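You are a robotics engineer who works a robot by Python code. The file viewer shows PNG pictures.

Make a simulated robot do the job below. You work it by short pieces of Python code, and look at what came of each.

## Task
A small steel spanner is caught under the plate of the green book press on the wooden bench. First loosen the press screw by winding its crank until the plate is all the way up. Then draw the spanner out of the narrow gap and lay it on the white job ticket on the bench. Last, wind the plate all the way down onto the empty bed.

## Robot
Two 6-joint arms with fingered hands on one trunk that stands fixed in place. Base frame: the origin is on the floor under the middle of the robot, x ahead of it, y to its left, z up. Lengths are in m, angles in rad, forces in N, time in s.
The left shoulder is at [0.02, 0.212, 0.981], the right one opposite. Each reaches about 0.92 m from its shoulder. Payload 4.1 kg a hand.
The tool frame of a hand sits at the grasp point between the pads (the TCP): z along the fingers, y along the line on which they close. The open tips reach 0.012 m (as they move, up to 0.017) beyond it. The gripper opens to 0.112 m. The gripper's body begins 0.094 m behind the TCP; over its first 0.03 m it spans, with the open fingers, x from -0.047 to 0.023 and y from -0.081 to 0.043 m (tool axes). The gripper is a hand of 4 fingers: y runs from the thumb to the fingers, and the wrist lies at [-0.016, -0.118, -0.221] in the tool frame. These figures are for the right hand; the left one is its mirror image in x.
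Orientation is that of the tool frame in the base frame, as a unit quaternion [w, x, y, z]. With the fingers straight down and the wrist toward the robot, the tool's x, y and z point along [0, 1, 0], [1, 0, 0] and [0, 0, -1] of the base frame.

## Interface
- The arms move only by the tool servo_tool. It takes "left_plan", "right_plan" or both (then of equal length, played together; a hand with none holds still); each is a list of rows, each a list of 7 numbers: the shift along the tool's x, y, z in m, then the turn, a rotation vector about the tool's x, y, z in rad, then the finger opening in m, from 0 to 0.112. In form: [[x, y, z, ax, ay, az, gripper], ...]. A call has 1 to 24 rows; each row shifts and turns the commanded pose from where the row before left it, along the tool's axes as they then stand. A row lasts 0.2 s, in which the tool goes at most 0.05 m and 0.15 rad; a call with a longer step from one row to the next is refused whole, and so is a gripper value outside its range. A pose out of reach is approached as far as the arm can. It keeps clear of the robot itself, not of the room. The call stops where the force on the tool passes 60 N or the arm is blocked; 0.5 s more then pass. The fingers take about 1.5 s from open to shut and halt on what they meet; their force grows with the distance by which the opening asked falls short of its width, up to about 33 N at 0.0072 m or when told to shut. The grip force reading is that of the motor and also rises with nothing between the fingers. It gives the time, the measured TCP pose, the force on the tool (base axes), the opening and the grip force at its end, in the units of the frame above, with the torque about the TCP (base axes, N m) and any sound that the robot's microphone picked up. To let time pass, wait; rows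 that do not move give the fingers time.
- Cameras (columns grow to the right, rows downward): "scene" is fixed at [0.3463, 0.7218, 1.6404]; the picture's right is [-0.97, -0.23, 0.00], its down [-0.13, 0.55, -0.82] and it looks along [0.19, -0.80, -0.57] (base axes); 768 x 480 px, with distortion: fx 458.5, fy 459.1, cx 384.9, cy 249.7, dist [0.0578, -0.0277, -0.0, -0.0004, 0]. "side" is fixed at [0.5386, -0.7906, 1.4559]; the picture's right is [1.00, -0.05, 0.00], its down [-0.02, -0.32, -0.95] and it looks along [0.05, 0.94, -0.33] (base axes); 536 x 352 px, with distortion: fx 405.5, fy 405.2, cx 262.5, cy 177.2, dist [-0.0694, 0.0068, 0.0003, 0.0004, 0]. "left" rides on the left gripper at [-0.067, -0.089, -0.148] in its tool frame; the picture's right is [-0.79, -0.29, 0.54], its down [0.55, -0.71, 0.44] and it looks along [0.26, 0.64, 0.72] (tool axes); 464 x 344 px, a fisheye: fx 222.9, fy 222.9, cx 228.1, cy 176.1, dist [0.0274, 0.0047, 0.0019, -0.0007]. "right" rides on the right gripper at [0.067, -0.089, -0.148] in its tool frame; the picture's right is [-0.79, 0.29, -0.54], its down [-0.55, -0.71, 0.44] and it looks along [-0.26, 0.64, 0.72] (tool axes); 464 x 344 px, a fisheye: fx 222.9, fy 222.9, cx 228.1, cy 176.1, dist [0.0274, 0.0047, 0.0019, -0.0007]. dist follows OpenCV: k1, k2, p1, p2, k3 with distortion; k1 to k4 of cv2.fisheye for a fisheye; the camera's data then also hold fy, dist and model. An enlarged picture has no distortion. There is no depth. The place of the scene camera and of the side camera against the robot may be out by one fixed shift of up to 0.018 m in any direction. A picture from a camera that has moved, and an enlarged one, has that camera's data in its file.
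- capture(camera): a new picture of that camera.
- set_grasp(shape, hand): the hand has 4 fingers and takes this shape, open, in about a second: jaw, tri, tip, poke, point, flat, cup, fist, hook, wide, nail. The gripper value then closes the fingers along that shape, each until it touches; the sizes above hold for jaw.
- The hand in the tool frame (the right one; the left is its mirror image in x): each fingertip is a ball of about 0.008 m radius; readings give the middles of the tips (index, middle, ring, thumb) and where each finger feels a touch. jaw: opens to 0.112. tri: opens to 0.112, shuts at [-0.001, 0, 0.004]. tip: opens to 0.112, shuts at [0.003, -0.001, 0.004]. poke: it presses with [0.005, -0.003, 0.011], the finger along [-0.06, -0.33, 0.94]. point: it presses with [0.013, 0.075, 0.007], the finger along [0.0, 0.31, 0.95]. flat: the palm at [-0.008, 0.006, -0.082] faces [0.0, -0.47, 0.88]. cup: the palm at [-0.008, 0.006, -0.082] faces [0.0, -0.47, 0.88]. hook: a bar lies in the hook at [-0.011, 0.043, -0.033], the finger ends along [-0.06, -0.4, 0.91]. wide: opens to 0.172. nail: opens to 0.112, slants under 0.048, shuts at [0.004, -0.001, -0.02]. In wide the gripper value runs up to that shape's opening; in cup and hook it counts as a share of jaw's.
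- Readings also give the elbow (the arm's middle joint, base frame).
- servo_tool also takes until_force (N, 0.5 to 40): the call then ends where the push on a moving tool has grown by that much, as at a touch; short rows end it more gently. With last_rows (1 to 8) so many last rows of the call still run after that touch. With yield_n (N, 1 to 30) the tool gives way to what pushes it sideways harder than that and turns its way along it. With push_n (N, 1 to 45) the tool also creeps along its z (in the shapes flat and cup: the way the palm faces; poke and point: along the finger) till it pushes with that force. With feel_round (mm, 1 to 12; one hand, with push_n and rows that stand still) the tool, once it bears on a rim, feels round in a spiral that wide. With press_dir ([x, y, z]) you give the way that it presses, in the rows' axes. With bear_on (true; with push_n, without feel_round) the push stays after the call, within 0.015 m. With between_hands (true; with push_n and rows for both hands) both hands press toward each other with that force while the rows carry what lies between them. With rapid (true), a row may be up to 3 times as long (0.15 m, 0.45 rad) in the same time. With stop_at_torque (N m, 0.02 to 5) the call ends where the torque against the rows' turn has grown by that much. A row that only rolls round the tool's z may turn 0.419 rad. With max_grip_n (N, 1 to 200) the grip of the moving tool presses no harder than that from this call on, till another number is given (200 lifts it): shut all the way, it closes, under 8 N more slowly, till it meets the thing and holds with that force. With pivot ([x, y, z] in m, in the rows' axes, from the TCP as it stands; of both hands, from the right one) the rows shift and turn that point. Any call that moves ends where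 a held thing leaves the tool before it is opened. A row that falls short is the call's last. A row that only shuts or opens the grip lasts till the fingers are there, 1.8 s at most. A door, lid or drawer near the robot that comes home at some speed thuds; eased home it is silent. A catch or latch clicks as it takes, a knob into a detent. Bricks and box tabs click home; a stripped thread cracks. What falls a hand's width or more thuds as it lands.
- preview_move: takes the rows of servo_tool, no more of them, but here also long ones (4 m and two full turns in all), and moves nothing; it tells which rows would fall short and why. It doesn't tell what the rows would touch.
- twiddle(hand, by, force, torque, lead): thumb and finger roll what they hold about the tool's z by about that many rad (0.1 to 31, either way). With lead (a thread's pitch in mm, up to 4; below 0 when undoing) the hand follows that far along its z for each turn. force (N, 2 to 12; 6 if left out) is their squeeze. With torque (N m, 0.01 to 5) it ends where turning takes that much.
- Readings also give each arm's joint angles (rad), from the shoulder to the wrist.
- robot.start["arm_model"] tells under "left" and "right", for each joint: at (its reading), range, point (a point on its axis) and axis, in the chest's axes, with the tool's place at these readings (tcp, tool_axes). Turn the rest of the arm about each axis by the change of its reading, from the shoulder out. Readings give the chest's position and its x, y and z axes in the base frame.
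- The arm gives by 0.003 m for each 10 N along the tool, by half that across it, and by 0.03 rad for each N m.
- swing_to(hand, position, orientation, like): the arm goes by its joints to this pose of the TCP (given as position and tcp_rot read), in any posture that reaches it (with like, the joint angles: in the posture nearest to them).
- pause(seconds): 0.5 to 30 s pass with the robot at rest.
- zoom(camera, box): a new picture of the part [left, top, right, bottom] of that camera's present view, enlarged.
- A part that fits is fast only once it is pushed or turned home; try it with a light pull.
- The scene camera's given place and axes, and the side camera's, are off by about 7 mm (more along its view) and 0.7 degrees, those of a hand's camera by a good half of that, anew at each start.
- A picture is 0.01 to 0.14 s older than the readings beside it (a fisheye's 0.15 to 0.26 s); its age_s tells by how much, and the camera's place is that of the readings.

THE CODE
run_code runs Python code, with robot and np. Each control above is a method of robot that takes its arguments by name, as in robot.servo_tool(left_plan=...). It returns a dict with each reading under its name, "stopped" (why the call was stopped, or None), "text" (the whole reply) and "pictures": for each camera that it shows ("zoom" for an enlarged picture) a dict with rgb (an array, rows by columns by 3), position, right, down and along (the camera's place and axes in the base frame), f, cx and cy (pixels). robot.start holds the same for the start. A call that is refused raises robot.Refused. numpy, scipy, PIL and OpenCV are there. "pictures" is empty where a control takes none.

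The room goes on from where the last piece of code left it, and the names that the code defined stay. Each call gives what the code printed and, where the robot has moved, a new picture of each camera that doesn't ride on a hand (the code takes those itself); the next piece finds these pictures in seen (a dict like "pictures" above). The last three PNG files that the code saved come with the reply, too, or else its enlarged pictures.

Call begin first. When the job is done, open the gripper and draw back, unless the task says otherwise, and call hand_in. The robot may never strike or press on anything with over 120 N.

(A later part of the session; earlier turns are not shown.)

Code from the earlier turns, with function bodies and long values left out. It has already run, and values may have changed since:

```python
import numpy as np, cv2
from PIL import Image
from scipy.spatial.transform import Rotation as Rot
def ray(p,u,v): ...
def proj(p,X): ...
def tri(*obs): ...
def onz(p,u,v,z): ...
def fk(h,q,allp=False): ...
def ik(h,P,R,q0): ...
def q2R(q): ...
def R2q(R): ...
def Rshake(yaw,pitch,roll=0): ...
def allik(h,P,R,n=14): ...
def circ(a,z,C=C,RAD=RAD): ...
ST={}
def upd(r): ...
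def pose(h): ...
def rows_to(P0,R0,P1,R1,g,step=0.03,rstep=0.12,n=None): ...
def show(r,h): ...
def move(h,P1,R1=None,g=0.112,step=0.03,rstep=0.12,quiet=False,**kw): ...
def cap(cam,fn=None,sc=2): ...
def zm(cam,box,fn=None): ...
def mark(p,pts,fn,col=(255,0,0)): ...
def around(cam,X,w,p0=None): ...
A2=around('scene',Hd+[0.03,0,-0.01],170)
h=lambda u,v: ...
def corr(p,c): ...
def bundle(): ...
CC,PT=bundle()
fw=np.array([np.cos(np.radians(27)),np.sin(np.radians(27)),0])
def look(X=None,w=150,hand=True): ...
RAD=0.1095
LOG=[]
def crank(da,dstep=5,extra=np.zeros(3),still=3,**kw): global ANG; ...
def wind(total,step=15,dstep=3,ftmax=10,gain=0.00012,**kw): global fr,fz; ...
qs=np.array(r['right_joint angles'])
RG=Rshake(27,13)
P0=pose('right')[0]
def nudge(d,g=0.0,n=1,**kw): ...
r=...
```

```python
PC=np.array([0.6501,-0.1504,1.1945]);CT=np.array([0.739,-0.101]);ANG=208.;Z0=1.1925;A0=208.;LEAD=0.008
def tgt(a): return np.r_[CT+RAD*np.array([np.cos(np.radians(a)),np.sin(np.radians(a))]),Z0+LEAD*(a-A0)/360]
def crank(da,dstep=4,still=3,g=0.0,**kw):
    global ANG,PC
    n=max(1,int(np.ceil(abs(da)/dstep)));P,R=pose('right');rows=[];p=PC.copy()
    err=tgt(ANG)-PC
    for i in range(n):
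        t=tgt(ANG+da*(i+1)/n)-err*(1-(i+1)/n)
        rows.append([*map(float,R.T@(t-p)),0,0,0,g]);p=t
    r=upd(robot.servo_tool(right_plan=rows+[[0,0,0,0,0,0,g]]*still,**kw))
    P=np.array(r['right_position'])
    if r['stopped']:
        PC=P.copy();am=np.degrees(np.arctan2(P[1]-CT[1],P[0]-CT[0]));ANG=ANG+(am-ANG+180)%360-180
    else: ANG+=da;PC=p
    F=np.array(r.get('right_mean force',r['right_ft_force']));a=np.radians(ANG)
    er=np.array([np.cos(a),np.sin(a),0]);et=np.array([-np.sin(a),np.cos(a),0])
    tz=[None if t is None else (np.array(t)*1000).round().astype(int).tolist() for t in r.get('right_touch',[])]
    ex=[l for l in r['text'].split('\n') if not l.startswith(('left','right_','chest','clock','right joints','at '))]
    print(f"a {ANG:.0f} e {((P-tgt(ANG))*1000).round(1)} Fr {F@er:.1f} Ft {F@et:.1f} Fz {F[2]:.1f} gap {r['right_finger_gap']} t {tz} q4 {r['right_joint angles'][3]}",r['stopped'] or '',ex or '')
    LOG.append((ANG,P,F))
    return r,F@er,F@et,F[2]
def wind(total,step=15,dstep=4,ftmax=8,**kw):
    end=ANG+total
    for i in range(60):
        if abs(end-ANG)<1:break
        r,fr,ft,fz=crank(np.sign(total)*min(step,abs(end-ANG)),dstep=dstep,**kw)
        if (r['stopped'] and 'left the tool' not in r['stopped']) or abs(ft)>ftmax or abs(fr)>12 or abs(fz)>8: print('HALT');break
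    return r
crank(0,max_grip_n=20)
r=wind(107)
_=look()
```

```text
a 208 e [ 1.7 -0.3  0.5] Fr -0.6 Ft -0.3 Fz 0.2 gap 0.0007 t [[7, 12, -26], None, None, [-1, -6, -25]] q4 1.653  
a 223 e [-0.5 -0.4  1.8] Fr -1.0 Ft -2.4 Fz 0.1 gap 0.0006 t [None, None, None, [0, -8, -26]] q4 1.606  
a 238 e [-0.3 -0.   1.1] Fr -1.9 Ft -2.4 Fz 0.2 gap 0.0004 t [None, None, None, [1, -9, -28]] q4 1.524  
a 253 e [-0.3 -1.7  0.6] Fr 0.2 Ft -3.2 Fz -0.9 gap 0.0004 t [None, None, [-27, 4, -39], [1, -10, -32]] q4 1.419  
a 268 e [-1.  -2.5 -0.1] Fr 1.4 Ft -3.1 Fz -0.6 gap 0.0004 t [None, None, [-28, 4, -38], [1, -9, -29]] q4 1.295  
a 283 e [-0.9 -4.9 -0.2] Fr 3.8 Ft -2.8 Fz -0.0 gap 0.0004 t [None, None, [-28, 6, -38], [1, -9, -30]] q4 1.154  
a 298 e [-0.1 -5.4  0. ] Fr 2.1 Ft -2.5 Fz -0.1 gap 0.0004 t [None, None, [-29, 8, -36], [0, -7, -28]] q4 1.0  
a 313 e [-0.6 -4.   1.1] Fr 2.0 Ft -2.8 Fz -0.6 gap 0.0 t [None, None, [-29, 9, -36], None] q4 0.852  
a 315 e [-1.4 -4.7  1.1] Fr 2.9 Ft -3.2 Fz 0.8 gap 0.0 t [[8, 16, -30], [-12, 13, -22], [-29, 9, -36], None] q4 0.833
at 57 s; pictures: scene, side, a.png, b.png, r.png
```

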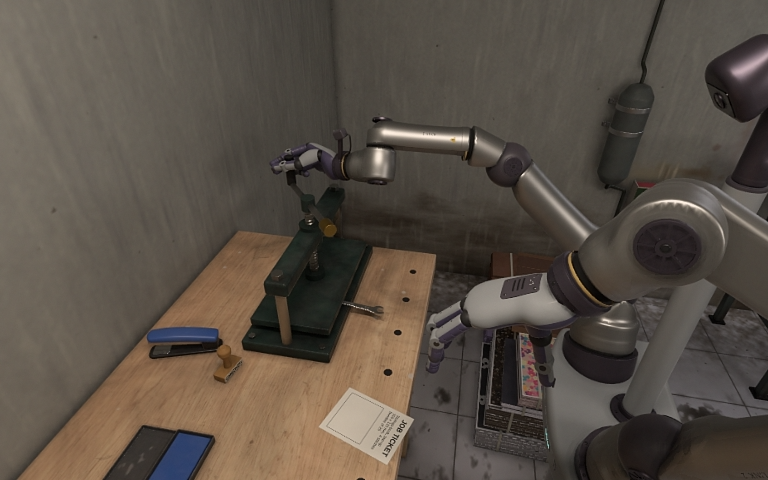

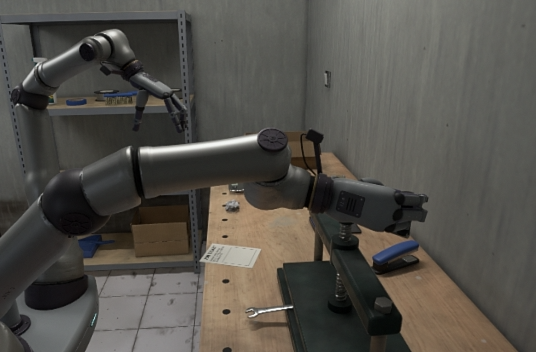

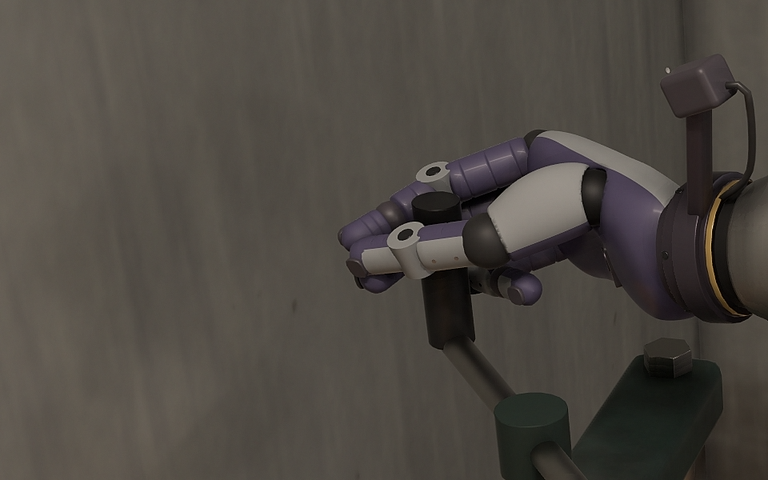

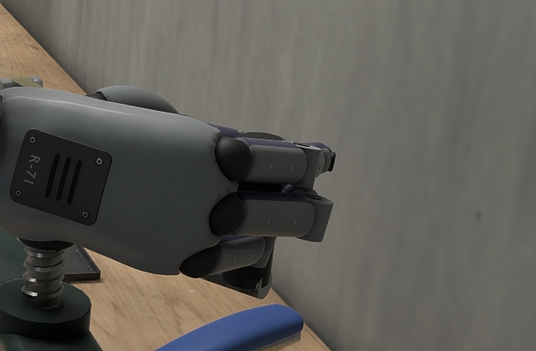

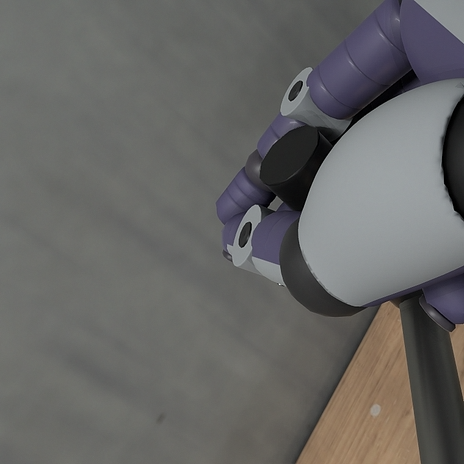

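```python
def onaxis(p,u,v,xy):
    o,d=ray(p,u,v);s=((np.array(xy)-o[:2])@d[:2])/(d[:2]@d[:2]);return o+s*d
a=_[0]
print(onaxis(corr(a,CC['scene']),532,410,PT['hub'][:2]),onaxis(corr(A2,CC['scene']),278,218,PT['hub'][:2]))
HB=[268,180,348,230]
hb=zm('scene',HB,'a.png')
zz=np.array([[*PT['hub'][:2],z] for z in np.arange(1.1588,1.2,0.005)])
print(proj(corr(hb,CC['scene']),zz))
sp=zm('side',[235,280,335,345],'b.png')
```

```text
[ 0.7125 -0.1196  1.1626] [ 0.7123 -0.1197  1.1586]
[[379.5896 183.5513]
 [377.6897 164.2964]
 [375.7792 144.9335]
 [373.858  125.4618]
 [371.9259 105.8804]
 [369.983   86.1883]
 [368.029   66.3845]
 [366.0639  46.4683]
 [364.0876  26.4385]]
at 57 s; pictures: a.png, b.png
```

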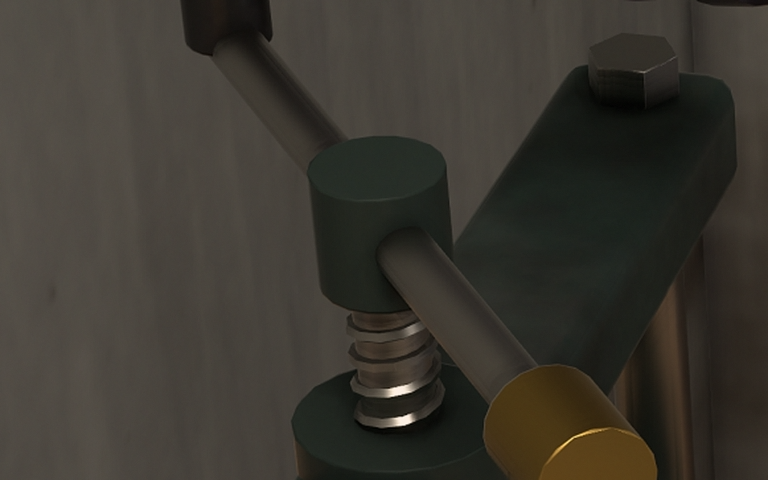

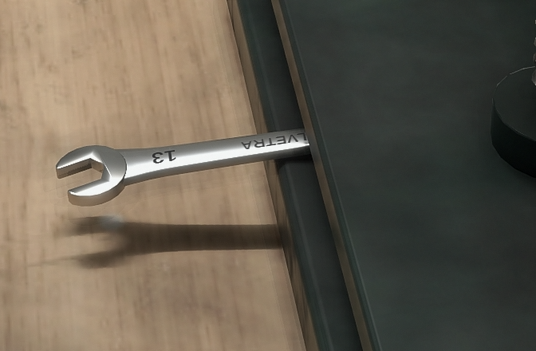

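```python
LEAD=0.0085
r=wind(70,step=10)
_=look(w=190)
```

```text
a 325 e [ 0.3 -3.3  0.1] Fr 4.0 Ft -3.1 Fz 0.3 gap 0.0 t [[8, 16, -29], [-12, 12, -20], [-29, 11, -35], None] q4 0.731  
a 335 e [-0.9 -4.5 -0.7] Fr 3.8 Ft -3.3 Fz 0.2 gap 0.0 t [[8, 15, -27], [-13, 14, -22], [-29, 13, -33], None] q4 0.639  
a 345 e [-0.7 -4.6  0.5] Fr 6.7 Ft -3.8 Fz -0.6 gap 0.0 t [[8, 16, -29], [-12, 14, -21], [-29, 10, -36], None] q4 0.541  
a 355 e [ 0.9 -3.8 -1.3] Fr 9.5 Ft -4.0 Fz 2.3 gap 0.0 t [[8, 17, -29], [-12, 13, -19], [-29, 12, -34], None] q4 0.463  
a 365 e [ 1.8 -1.5 -1.8] Fr 10.1 Ft -3.7 Fz 1.1 gap 0.0 t [[7, 16, -27], [-12, 17, -21], [-28, 14, -34], None] q4 0.398  
a 375 e [ 2.5 -1.7 -1.9] Fr 9.9 Ft -3.5 Fz 0.1 gap 0.0 t [[8, 18, -29], [-11, 14, -20], [-29, 10, -35], None] q4 0.365  
a 385 e [ 1.7 -1.8 -0.8] Fr 6.8 Ft -3.1 Fz 0.5 gap 0.0 t [[9, 16, -27], [-12, 13, -19], None, None] q4 0.389
at 66 s; pictures: scene, side, a.png, b.png, r.png
```

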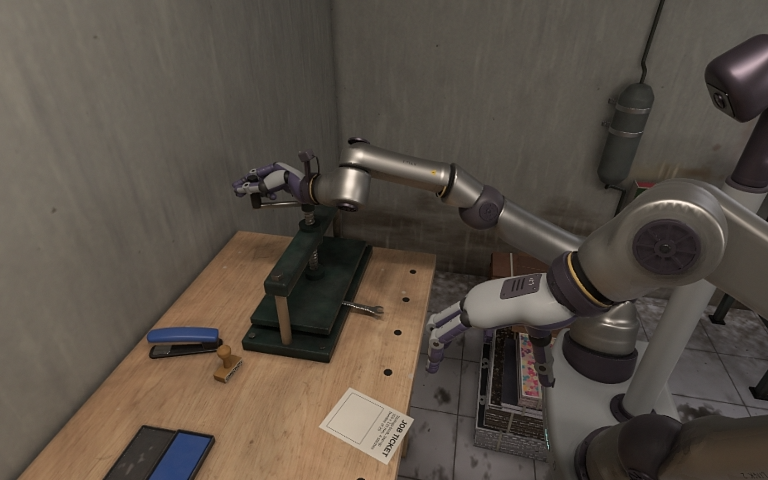

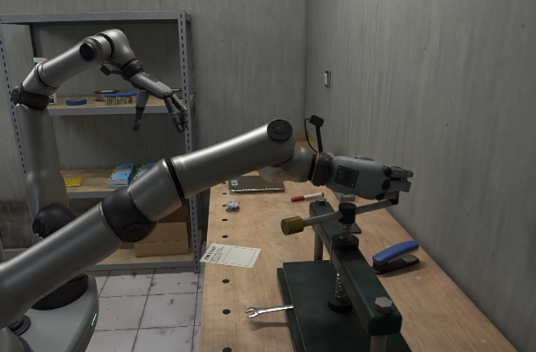

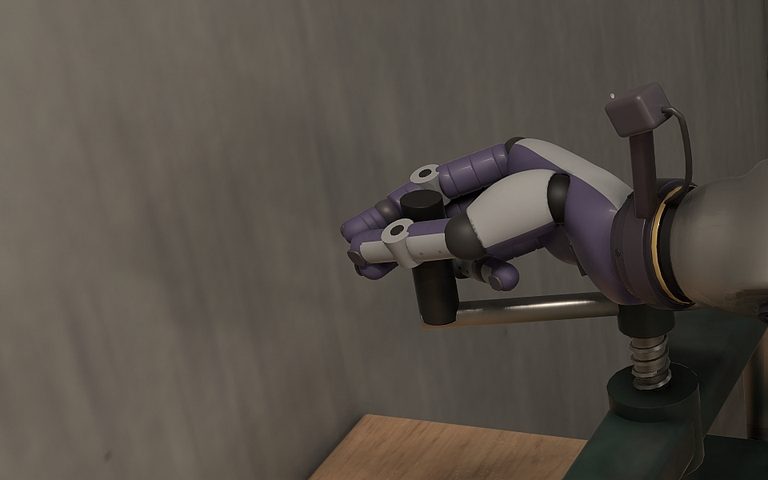

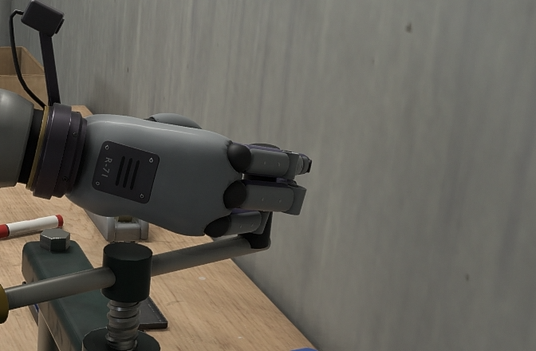

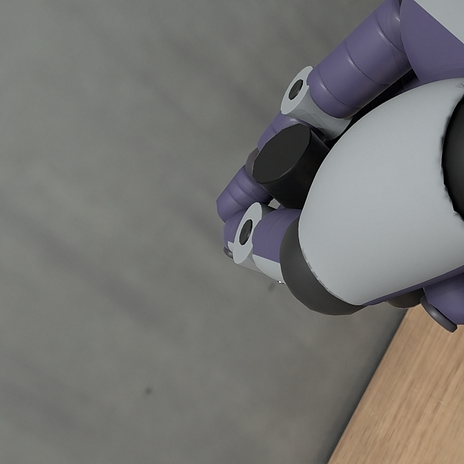

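```python
CT=CT+[0.0015,-0.0005]
r=wind(165,step=15)
_=look(w=190)
```

```text
a 400 e [ 2.3 -2.   0.5] Fr 3.8 Ft -2.6 Fz 0.3 gap 0.0 t [[7, 15, -27], [-12, 14, -19], None, [-1, -5, -27]] q4 0.463  
a 415 e [ 1.6 -2.3  0.6] Fr 3.8 Ft -3.1 Fz 0.1 gap 0.0 t [[8, 15, -25], [-13, 12, -18], None, [1, -4, -24]] q4 0.606  
a 430 e [ 0.7 -0.8  0.2] Fr 2.5 Ft -3.0 Fz -0.5 gap 0.0 t [[8, 14, -27], [-12, 13, -19], None, [1, -6, -26]] q4 0.756  
a 445 e [1.5 0.3 0.1] Fr 2.5 Ft -3.0 Fz 0.3 gap 0.0 t [[8, 14, -26], [-12, 11, -19], None, [2, -5, -22]] q4 0.911  
a 460 e [3.2 0.4 0.7] Fr 2.9 Ft -2.9 Fz -0.7 gap 0.0 t [[8, 15, -26], [-12, 13, -18], None, [1, -6, -26]] q4 1.063  
a 475 e [1.5 1.1 0.2] Fr 1.4 Ft -3.1 Fz 0.9 gap 0.0 t [[8, 14, -27], [-13, 11, -18], None, [1, -4, -23]] q4 1.211  
a 490 e [-0.   1.8  0.5] Fr 0.7 Ft -2.9 Fz -0.9 gap 0.0 t [[8, 13, -26], [-11, 12, -19], None, [1, -6, -27]] q4 1.344  
a 505 e [-0.2  1.   1. ] Fr 0.4 Ft -2.6 Fz -0.2 gap 0.0 t [[8, 14, -25], [-13, 11, -18], None, [1, -5, -24]] q4 1.461  
a 520 e [0.6 1.2 0.6] Fr 2.1 Ft -3.2 Fz -0.1 gap 0.0 t [None, [-13, 12, -20], None, [1, -7, -27]] q4 1.546  
a 535 e [-0.1  0.5 -0. ] Fr 1.9 Ft -2.9 Fz -0.1 gap 0.0 t [None, None, None, [1, -5, -25]] q4 1.607  
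a 550 e [ 0.9 -0.5  0.2] Fr 0.2 Ft -2.3 Fz -0.4 gap 0.0 t [None, None, None, [1, -7, -28]] q4 1.635
at 82 s; pictures: scene, side, a.png, b.png, r.png
```

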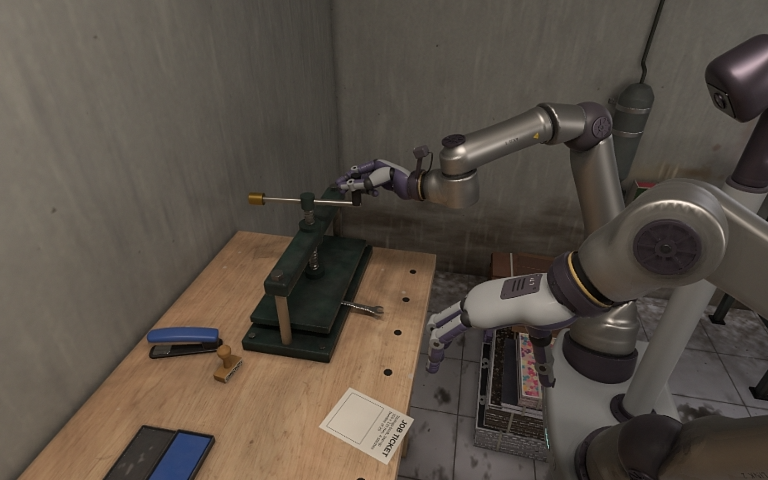

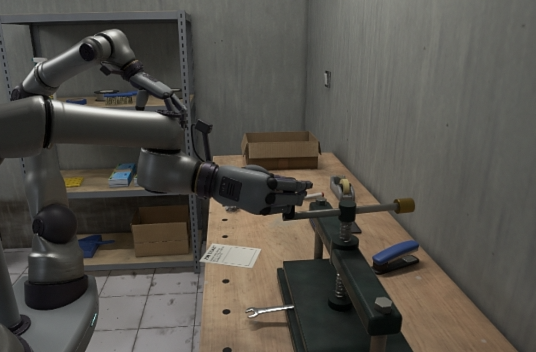

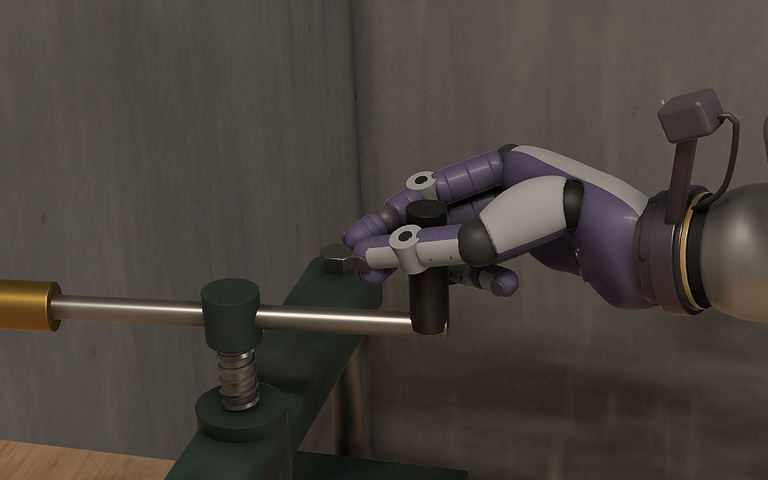

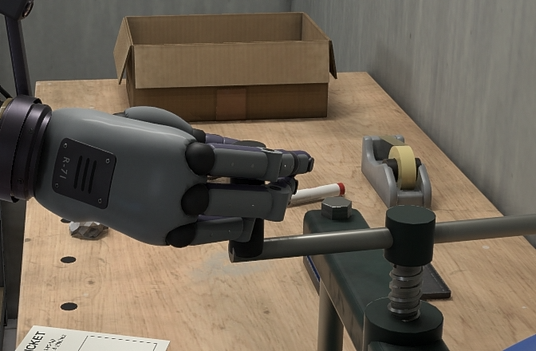

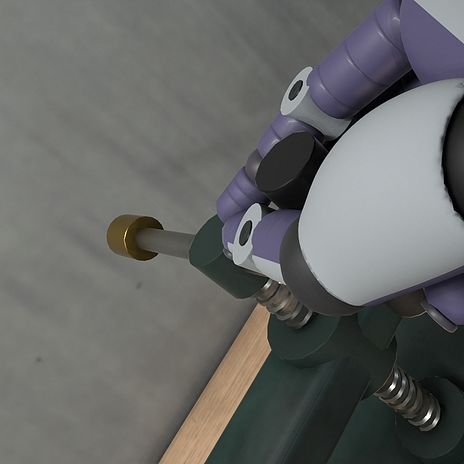

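```python
print(onaxis(corr(_[0],CC['scene']),230,291,PT['hub'][:2]),(ANG-153)/360)
OFF=RG.T@(-0.029*fw+0.004*RG[:,1])   # ring centre in tool frame
CH_=CT+(RG@OFF)[:2]; print(OFF,CH_)
ZH0=Z0+(RG@OFF)[2]
def Rof(a,pf=11):
    w=(1+np.cos(np.radians(a-10)))/2
    return Rshake(27+8*w**2,13+(pf-13)*w)
for pf in (13,11,9):
  for turn in (1,2,3,4):
    q=np.array(ST['right_joint angles']);Q=[];E=[]
    for a in range(190+360*turn,551+360*turn,20):
        R=Rof(a,pf);P=np.r_[CH_+0.11*np.array([np.cos(np.radians(a)),np.sin(np.radians(a))]),ZH0+LEAD*(a-A0)/360]-R@OFF
        q,e=ik('right',P,R,q);Q.append(q);E.append(e)
    Q=np.array(Q);print(pf,turn,'min',Q.min(0).round(2),'max',Q.max(0).round(2),'err',round(max(E),4))
```

```text
[ 0.7128 -0.1195  1.1683] 1.1027777777777779
[-0.0065  0.004  -0.0283] [ 0.7165 -0.1182]
13 1 min [-0.62  0.32  0.    0.46  1.27 -0.86 -1.21] max [-0.14  0.97  0.    1.65  2.29 -0.33  0.  ] err 0.0
13 2 min [-0.62  0.31  0.    0.41  1.3  -0.86 -1.26] max [-0.14  0.98  0.    1.62  2.34 -0.34 -0.04] err 0.0
13 3 min [-0.63  0.3   0.    0.35  1.34 -0.86 -1.32] max [-0.14  1.    0.    1.6   2.39 -0.35 -0.08] err 0.0
13 4 min [-0.63  0.3   0.    0.27  1.38 -0.86 -1.37] max [-0.14  1.03  0.    1.58  2.44 -0.36 -0.12] err 0.0
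11 1 min [-0.62  0.32  0.    0.5   1.26 -0.86 -1.11] max [-0.15  0.96  0.    1.65  2.22 -0.31  0.  ] err 0.0
11 2 min [-0.62  0.31  0.    0.46  1.3  -0.86 -1.17] max [-0.14  0.97  0.    1.62  2.27 -0.32 -0.04] err 0.0
11 3 min [-0.63  0.3   0.    0.41  1.34 -0.86 -1.23] max [-0.14  0.98  0.    1.6   2.33 -0.33 -0.08] err 0.0
11 4 min [-0.63  0.3   0.    0.35  1.37 -0.86 -1.29] max [-0.14  1.    0.    1.58  2.38 -0.34 -0.12] err 0.0
9 1 min [-0.62  0.32  0.    0.53  1.26 -0.86 -1.  ] max [-0.15  0.95  0.    1.65  2.13 -0.3   0.  ] err 0.0
9 2 min [-0.63  0.31  0.    0.5   1.3  -0.86 -1.07] max [-0.15  0.96  0.    1.62  2.19 -0.31 -0.04] err 0.0
9 3 min [-0.63  0.3   0.    0.45  1.33 -0.86 -1.13] max [-0.15  0.96  0.    1.6   2.25 -0.31 -0.08] err 0.0
9 4 min [-0.63  0.3   0.    0.41  1.37 -0.86 -1.2 ] max [-0.15  0.98  0.    1.58  2.31 -0.32 -0.12] err 0.0
at 82 s; pictures: none, as the robot has not moved
```

```python
LEAD=0.0087;RAD=0.110
RC=RG.copy()
def tgt2(a):
    R=Rof(a,12);return np.r_[CH_+RAD*np.array([np.cos(np.radians(a)),np.sin(np.radians(a))]),ZH0+LEAD*(a-A0)/360]-R@OFF,R
def crank(da,dstep=2.5,still=3,g=0.0,**kw):
    global ANG,PC,RC
    n=max(1,int(np.ceil(abs(da)/dstep)));rows=[];p=PC.copy();R=RC.copy()
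    t0,R0=tgt2(ANG);err=t0-PC;er_=Rot.from_matrix(R0.T@RC).as_rotvec()
    for i in range(n):
        t,Rt=tgt2(ANG+da*(i+1)/n);k=max(0,1-(i+1)/min(n,4));t=t-err*k;Rt=Rt@Rot.from_rotvec(er_*k).as_matrix()
        rows.append([*map(float,R.T@(t-p)),*map(float,Rot.from_matrix(R.T@Rt).as_rotvec()),g]);p=t;R=Rt
    r=upd(robot.servo_tool(right_plan=rows+[[0,0,0,0,0,0,g]]*still,**kw))
    P,Rm=pose('right')
    if r['stopped']:
        PC=P.copy();RC=Rm;H=P+Rm@OFF;am=np.degrees(np.arctan2(H[1]-CH_[1],H[0]-CH_[0]));ANG=ANG+(am-ANG+180)%360-180
    else: ANG+=da;PC=p;RC=R
    F=np.array(r.get('right_mean force',r['right_ft_force']));a=np.radians(ANG)
    er=np.array([np.cos(a),np.sin(a),0]);et=np.array([-np.sin(a),np.cos(a),0])
    tz=[None if t is None else (np.array(t)*1000).round().astype(int).tolist() for t in r.get('right_touch',[])]
    ex=[l for l in r['text'].split('\n') if not l.startswith(('left','right_','chest','clock','right joints','at '))]
    tt,Rt=tgt2(ANG)
    print(f"a {ANG:.0f} e {((P-tt)*1000).round(1)} eR {np.degrees(Rot.from_matrix(Rm@Rt.T).as_rotvec()).round(1)} Fr {F@er:.1f} Ft {F@et:.1f} Fz {F[2]:.1f} t {tz} q4 {r['right_joint angles'][3]}",r['stopped'] or '',ex or '')
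    LOG.append((ANG,P,F))
    return r,F@er,F@et,F[2]
r=wind(360,step=30,dstep=2.5,until_force=10)
_=look(w=190)
```

```text
a 580 e [-1.1 -1.   0.2] eR [-0.1  0.3 -1. ] Fr -3.9 Ft -2.8 Fz 0.5 t [None, [-12, 12, -19], None, [1, -6, -26]] q4 1.593  
a 610 e [-3.8  0.4 -0.2] eR [-0.1 -0.  -1.1] Fr -3.6 Ft -2.7 Fz -0.1 t [None, [-12, 12, -20], None, [2, -7, -27]] q4 1.431  
a 640 e [-2.3 -1.7  0. ] eR [ 0.2  0.4 -1.3] Fr -4.7 Ft -2.8 Fz 0.5 t [None, None, [-29, 9, -36], [1, -9, -29]] q4 1.166  
a 670 e [-2.4 -5.1  1.8] eR [-0.1  0.2 -1.6] Fr -3.7 Ft -2.7 Fz -1.3 t [None, None, [-29, 8, -36], [2, -8, -29]] q4 0.883  
a 700 e [-0.7 -6.3 -0.5] eR [ 0.   0.2 -1.2] Fr -0.4 Ft -3.0 Fz 0.2 t [None, None, [-29, 10, -34], [1, -6, -28]] q4 0.637  
a 730 e [ 1.9 -6.7 -1.1] eR [-0.3  0.3 -0.9] Fr 2.3 Ft -3.1 Fz 0.1 t [[8, 15, -26], [-12, 13, -20], [-29, 13, -35], None] q4 0.483  
a 760 e [ 2.4 -3.  -3. ] eR [-0.2  0.2 -0.9] Fr 5.3 Ft -3.1 Fz -0.1 t [[8, 15, -26], [-12, 14, -21], None, None] q4 0.559  
a 790 e [ 3.  -0.1 -0.7] eR [ 0.1  0.3 -0.7] Fr 3.7 Ft -2.9 Fz 0.0 t [[8, 15, -26], [-12, 14, -20], None, [1, -5, -26]] q4 0.794  
a 820 e [ 3.1  0.3 -0.5] eR [ 0.   0.1 -0.6] Fr 3.2 Ft -3.2 Fz 0.0 t [[8, 13, -25], [-12, 13, -21], None, [1, -6, -26]] q4 1.068  
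a 850 e [ 1.4  1.6 -1.2] eR [-0.1  0.1 -0.8] Fr 2.2 Ft -2.8 Fz -0.1 t [None, [-12, 13, -20], None, [1, -6, -26]] q4 1.335  
a 880 e [ 1.3  1.1 -1.6] eR [-0.1  0.5 -1. ] Fr 0.1 Ft -2.9 Fz -0.5 t [None, [-13, 12, -20], None, [1, -5, -27]] q4 1.52  
a 910 e [-2.   1.7 -2.1] eR [ 0.1  0.4 -1. ] Fr -3.2 Ft -2.9 Fz -0.2 t [None, [-12, 13, -20], None, [1, -6, -27]] q4 1.616
at 121 s; pictures: scene, side, a.png, b.png, r.png
```

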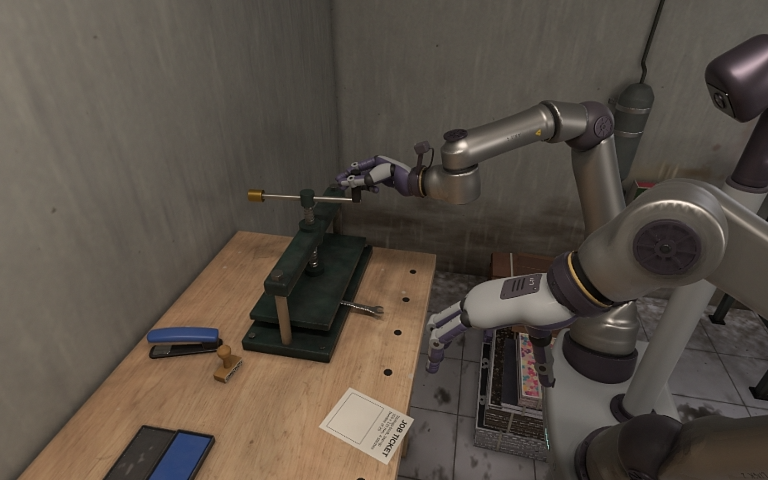

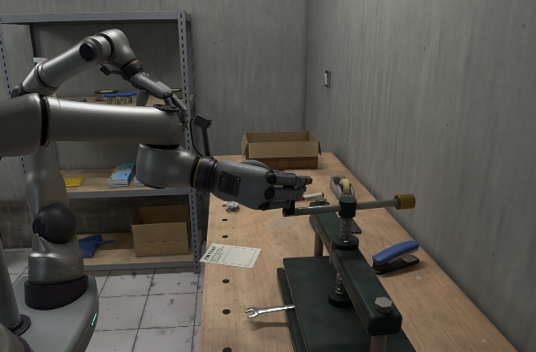

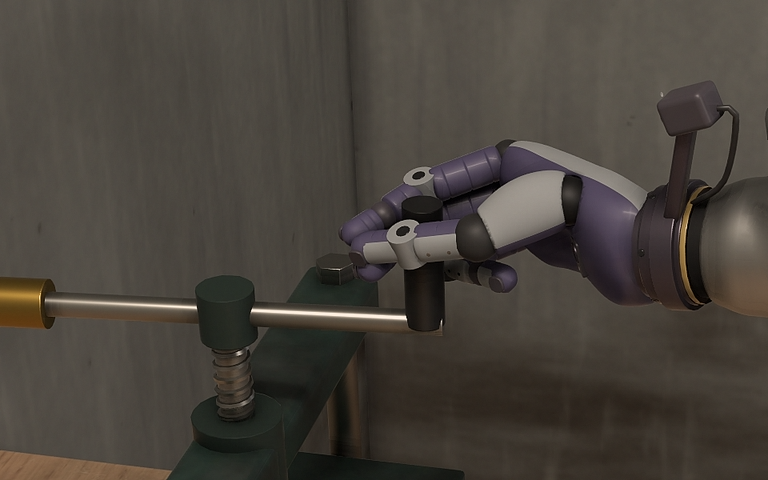

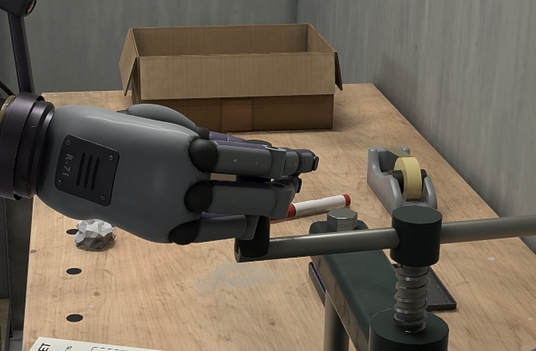

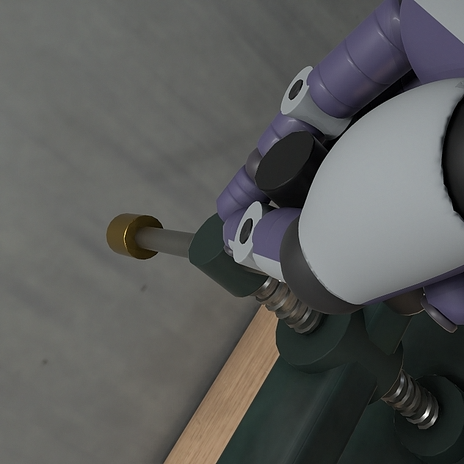

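```python
print(onaxis(corr(_[0],CC['scene']),225.5,288,PT['hub'][:2]),(ANG-153)/360)
RC=Rot.from_rotvec(np.radians([0,0.25,-0.9])).as_matrix()@RC
PC=PC+[-0.0015,0,-0.002]
r=wind(360,step=30,dstep=2.5,until_force=10)
_=look(w=190)
```

```text
[ 0.7124 -0.1197  1.1762] 2.102777777777778
a 940 e [-0.1  0.2  1.4] eR [-0.1  0.2 -0.3] Fr -2.2 Ft -3.0 Fz 0.8 t [None, [-12, 12, -21], None, [1, -6, -28]] q4 1.564  
a 970 e [ 1.2 -0.4  1.7] eR [-0.1 -0.1 -0.3] Fr -1.6 Ft -2.7 Fz -0.5 t [None, None, [-29, 8, -36], [1, -9, -31]] q4 1.391  
a 1000 e [ 0.6 -1.8  2.6] eR [ 0.2 -0.  -0.3] Fr -2.2 Ft -3.0 Fz -0.0 t [None, None, [-29, 9, -36], [0, -8, -31]] q4 1.129  
a 1030 e [ 0.9 -1.4  3.7] eR [-0.3  0.  -0.6] Fr -1.9 Ft -2.8 Fz -0.7 t [None, None, [-28, 10, -36], [2, -7, -29]] q4 0.845  
a 1060 e [-0.5 -2.7  3.5] eR [-0.4 -0.1 -0.2] Fr 0.1 Ft -2.9 Fz 1.4 t [None, [-12, 12, -22], [-29, 11, -35], [0, -5, -28]] q4 0.59  
a 1090 e [ 1.8 -3.7  1.5] eR [-0.4 -0.1  0.1] Fr -0.5 Ft -2.8 Fz 0.9 t [[8, 14, -28], [-12, 12, -21], [-29, 12, -34], [1, -5, -27]] q4 0.433  
a 1120 e [ 2.6 -2.1  2.6] eR [-0.1 -0.   0.2] Fr 2.4 Ft -3.2 Fz 0.1 t [[8, 15, -27], [-12, 13, -20], [-28, 11, -35], [1, -3, -27]] q4 0.52  
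a 1150 e [2.1 0.6 1.4] eR [0.  0.1 0.3] Fr 3.4 Ft -2.7 Fz 0.2 t [[8, 14, -27], [-12, 14, -22], None, [1, -5, -28]] q4 0.768  
a 1180 e [3.5 1.6 2.3] eR [ 0.1  0.4 -0. ] Fr 1.5 Ft -3.1 Fz -1.8 t [None, [-12, 13, -22], None, [1, -6, -28]] q4 1.04  
a 1210 e [1.7 1.6 0.1] eR [0.  0.  0.1] Fr 1.6 Ft -3.1 Fz 0.1 t [None, [-12, 12, -22], None, [1, -6, -29]] q4 1.312  
a 1240 e [1.8 2.  0.5] eR [0.4 0.  0.2] Fr -1.6 Ft -3.1 Fz -1.4 t [None, [-12, 14, -22], None, [1, -6, -29]] q4 1.511  
a 1270 e [1.  0.9 2.4] eR [ 0.3 -0.2 -0.2] Fr -2.4 Ft -2.5 Fz -0.6 t [None, [-12, 13, -22], None, [0, -6, -28]] q4 1.592
at 159 s; pictures: scene, side, a.png, b.png, r.png
```

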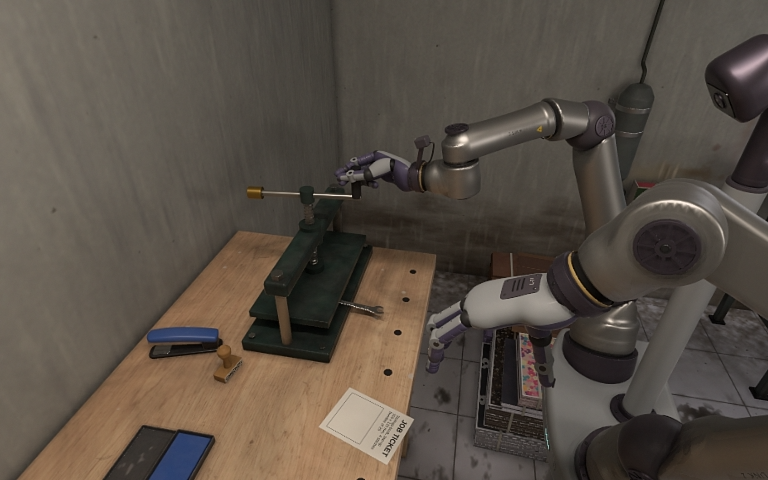

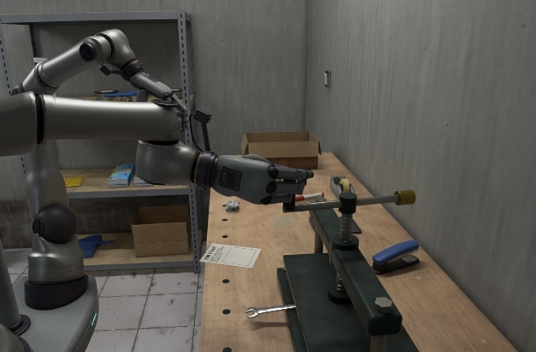

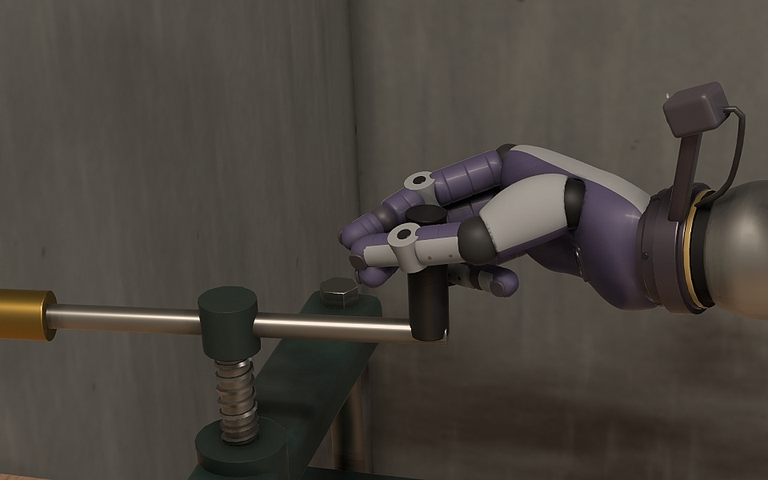

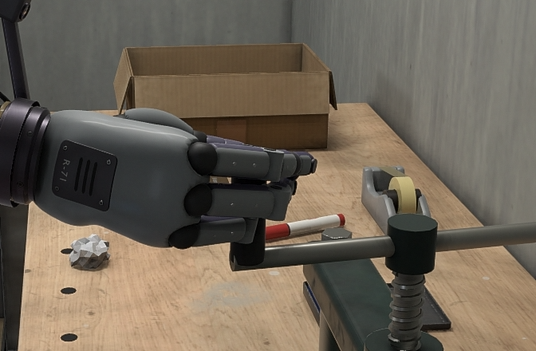

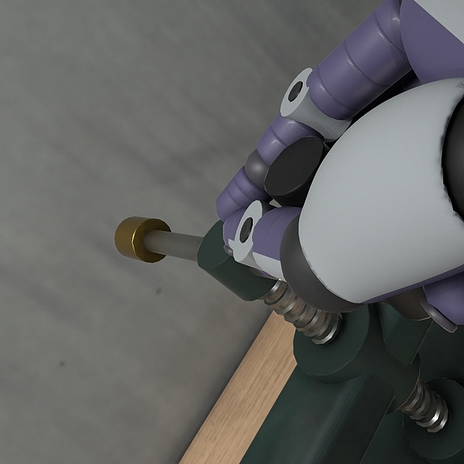

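```python
print(onaxis(corr(_[0],CC['scene']),227.5,298,PT['hub'][:2]),(ANG-153)/360)
LEAD=0.008
PC=PC+[0.001,0,0.0015]
r=wind(360,step=30,dstep=2.5,until_force=10)
_=look(w=190)
```

```text
[ 0.7127 -0.1195  1.1846] 3.102777777777778
a 1300 e [-1.9  2.5  1.1] eR [ 0.2  0.1 -0.2] Fr -3.6 Ft -2.8 Fz -0.3 t [None, [-13, 12, -21], None, [1, -7, -29]] q4 1.557  
a 1330 e [-1.4  1.1  1.1] eR [ 0.1  0.2 -0.1] Fr -2.8 Ft -2.8 Fz 0.4 t [None, [-13, 12, -23], [-29, 9, -35], [1, -8, -29]] q4 1.381  
a 1355 e [0.1 0.1 0.4] eR [-0.4  0.3 -0.4] Fr -0.3 Ft -4.2 Fz 0.5 t [None, None, [-30, 9, -36], [1, -8, -28]] q4 1.166 stopped in row 12 (right hand): the force on the tool changed by as much as was asked; the commanded pose now lies on the row's line, as far along as the tool got ["stopped in row 12 (right hand): the force on the tool changed by as much as was asked; the commanded pose now lies on the row's line, as far along as the tool got"]
HALT
at 169 s; pictures: scene, side, a.png, b.png, r.png
```

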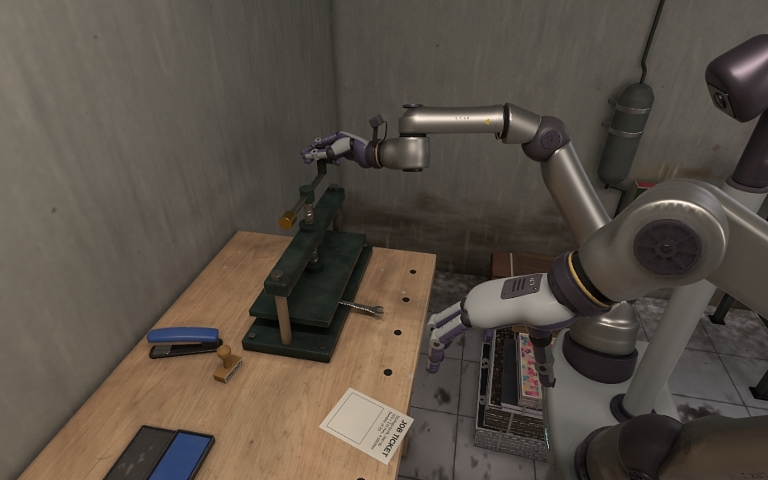

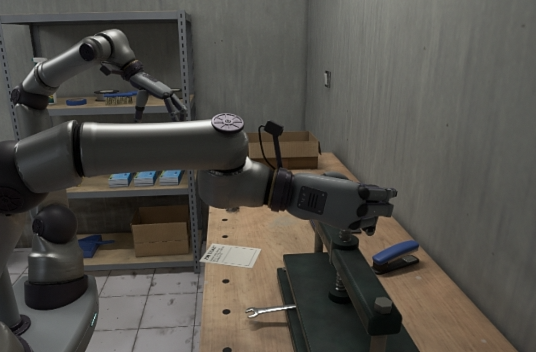

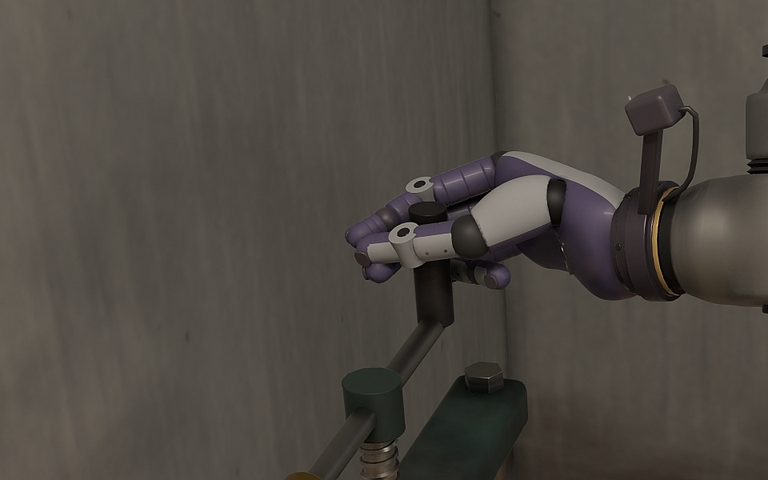

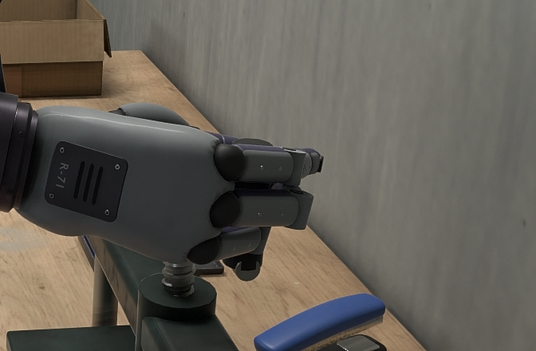

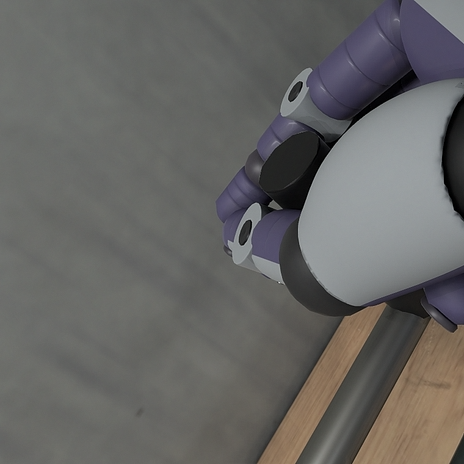

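```python
hb0=zm('scene',[268,160,348,230])
for i in range(6):
    r,fr,ft,fz=crank(1.0,dstep=0.5)
    if abs(ft)>12:break
hb1=zm('scene',[268,160,348,230])
Image.fromarray(np.hstack([hb0['rgb'],hb1['rgb']])).save('a.png')
```

```text
a 1356 e [-1.4 -0.4  0.6] eR [-0.  -0.1 -0.1] Fr -4.2 Ft -10.4 Fz 0.5 t [None, None, [-29, 7, -37], [1, -8, -29]] q4 1.168  
a 1357 e [-3.5 -2.1  0.3] eR [-0.1 -0.1 -0.2] Fr -2.8 Ft -14.9 Fz -2.5 t [None, None, [-29, 8, -37], [1, -10, -29]] q4 1.166
at 171 s; pictures: scene, side, a.png
```

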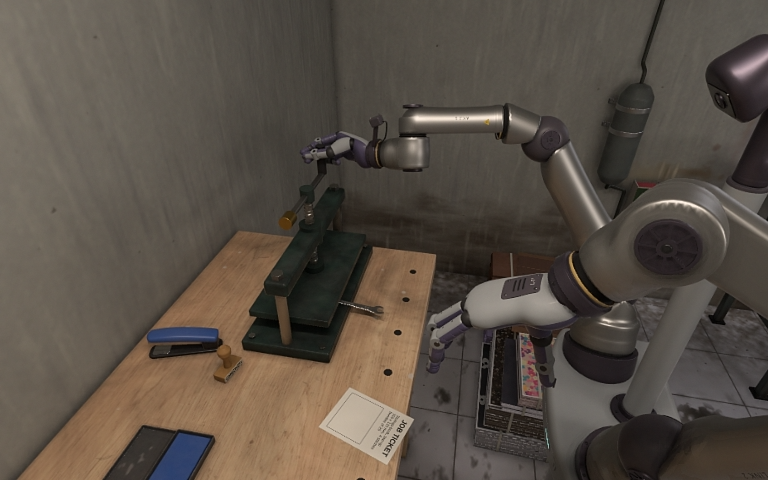

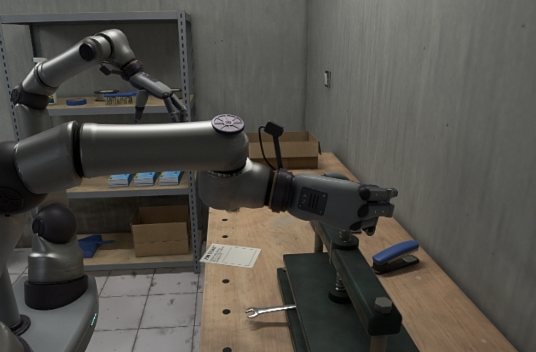

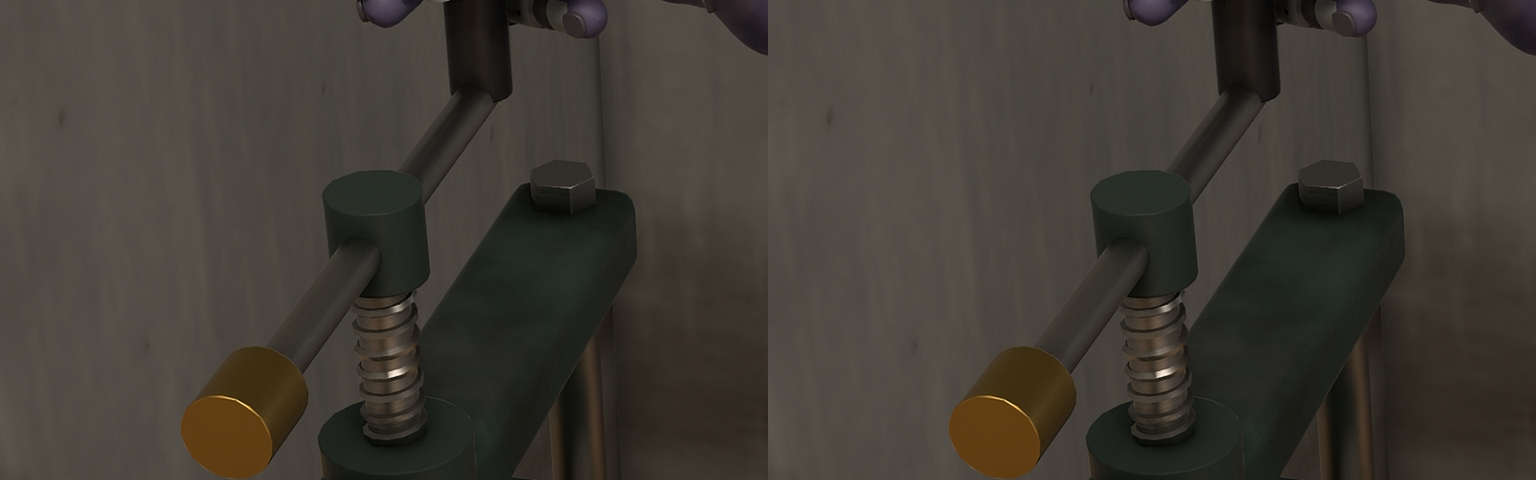

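```python
ATOP=1355
r,fr,ft,fz=crank(-3.5,dstep=1)
SA=zm('scene',[315,275,405,335],'a.png');SB=zm('side',[235,280,325,340],'b.png')
T1=zm('scene',[300,378,440,470]);T2=zm('side',[185,225,280,285])
im=np.zeros((480,768+536,3),np.uint8);im[:,:768]=T1['rgb'];im[:352,768:]=T2['rgb'];Image.fromarray(im).save('c.png')
```

```text
a 1353 e [0.5 0.9 0. ] eR [ 0.3 -0.2  0.3] Fr -2.0 Ft 0.8 Fz 1.9 t [None, [-12, 10, -22], [-29, 10, -36], [1, -6, -28]] q4 1.183  
Traceback (most recent call last):
  File "code28", line 6, in <module>
    im=np.zeros((480,768+536,3),np.uint8);im[:,:768]=T1['rgb'];im[:352,768:]=T2['rgb'];Image.fromarray(im).save('c.png')
                                                               ~~^^^^^^^^^^^
ValueError: could not broadcast input array from shape (351,536,3) into shape (352,536,3)
at 172 s; pictures: scene, side, a.png, b.png
```

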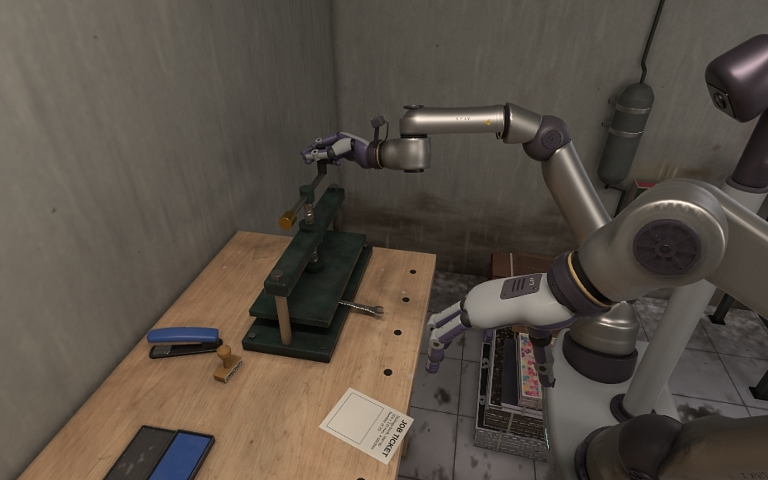

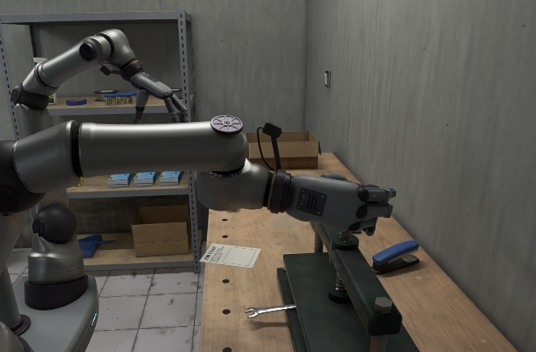

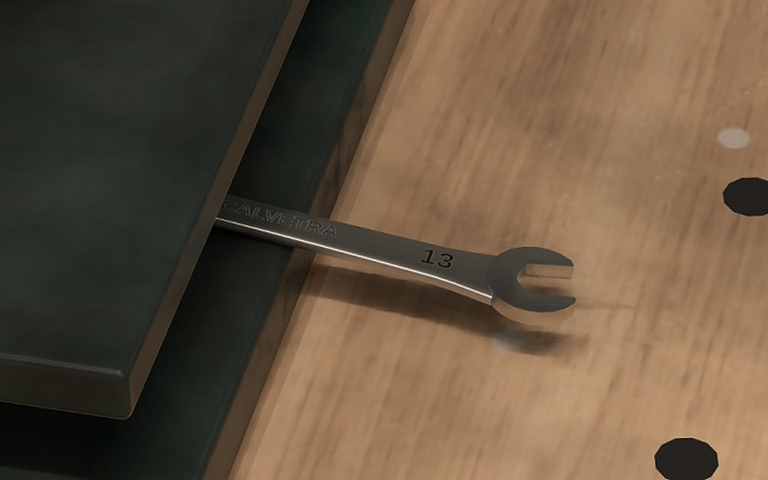

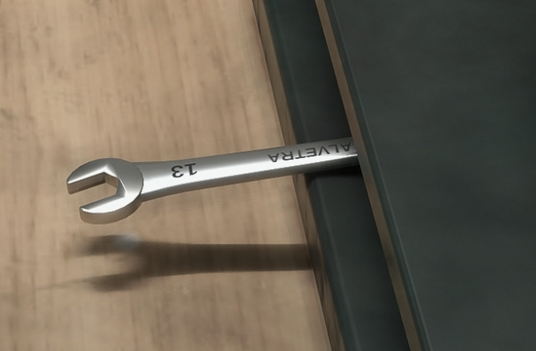

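```python
def tri2(pa,ua,pb,ub): return tri((corr(pa,CC['scene']),*ua),(corr(pb,CC['side']),*ub))
for n,ua,ub in [('13',(437,259),(184,171)),('A_end',(329,231),(274,158)),('A2',(246,210),(347,148)),('jaw+y',(575,299),(68,182)),('jaw-y',(573,263),(80,210))]:
    print(n,tri2(SA,ua,SB,ub))
print('plate corner top',[onz(corr(SA,CC['scene']),127,373,z) for z in (0.95,0.96,0.97)])
im=np.zeros((480,768+536,3),np.uint8);im[:T1['rgb'].shape[0],:768]=T1['rgb'];im[:T2['rgb'].shape[0],768:]=T2['rgb'];Image.fromarray(im).save('c.png')
```

```text
13 (array([ 0.5684, -0.0748,  0.9111]), [0.0001, 0.0001])
A_end (array([ 0.6015, -0.0744,  0.9152]), [0.0002, 0.0002])
A2 (array([ 0.6277, -0.0742,  0.9182]), [0.0003, 0.0003])
jaw+y (array([ 0.5258, -0.0729,  0.9065]), [0.0001, 0.0001])
jaw-y (array([ 0.5301, -0.0884,  0.9062]), [0.0001, 0.0001])
plate corner top [array([0.625 , 0.0322, 0.95  ]), array([0.6208, 0.042 , 0.96  ]), array([0.6166, 0.0519, 0.97  ])]
at 172 s; pictures: c.png
```

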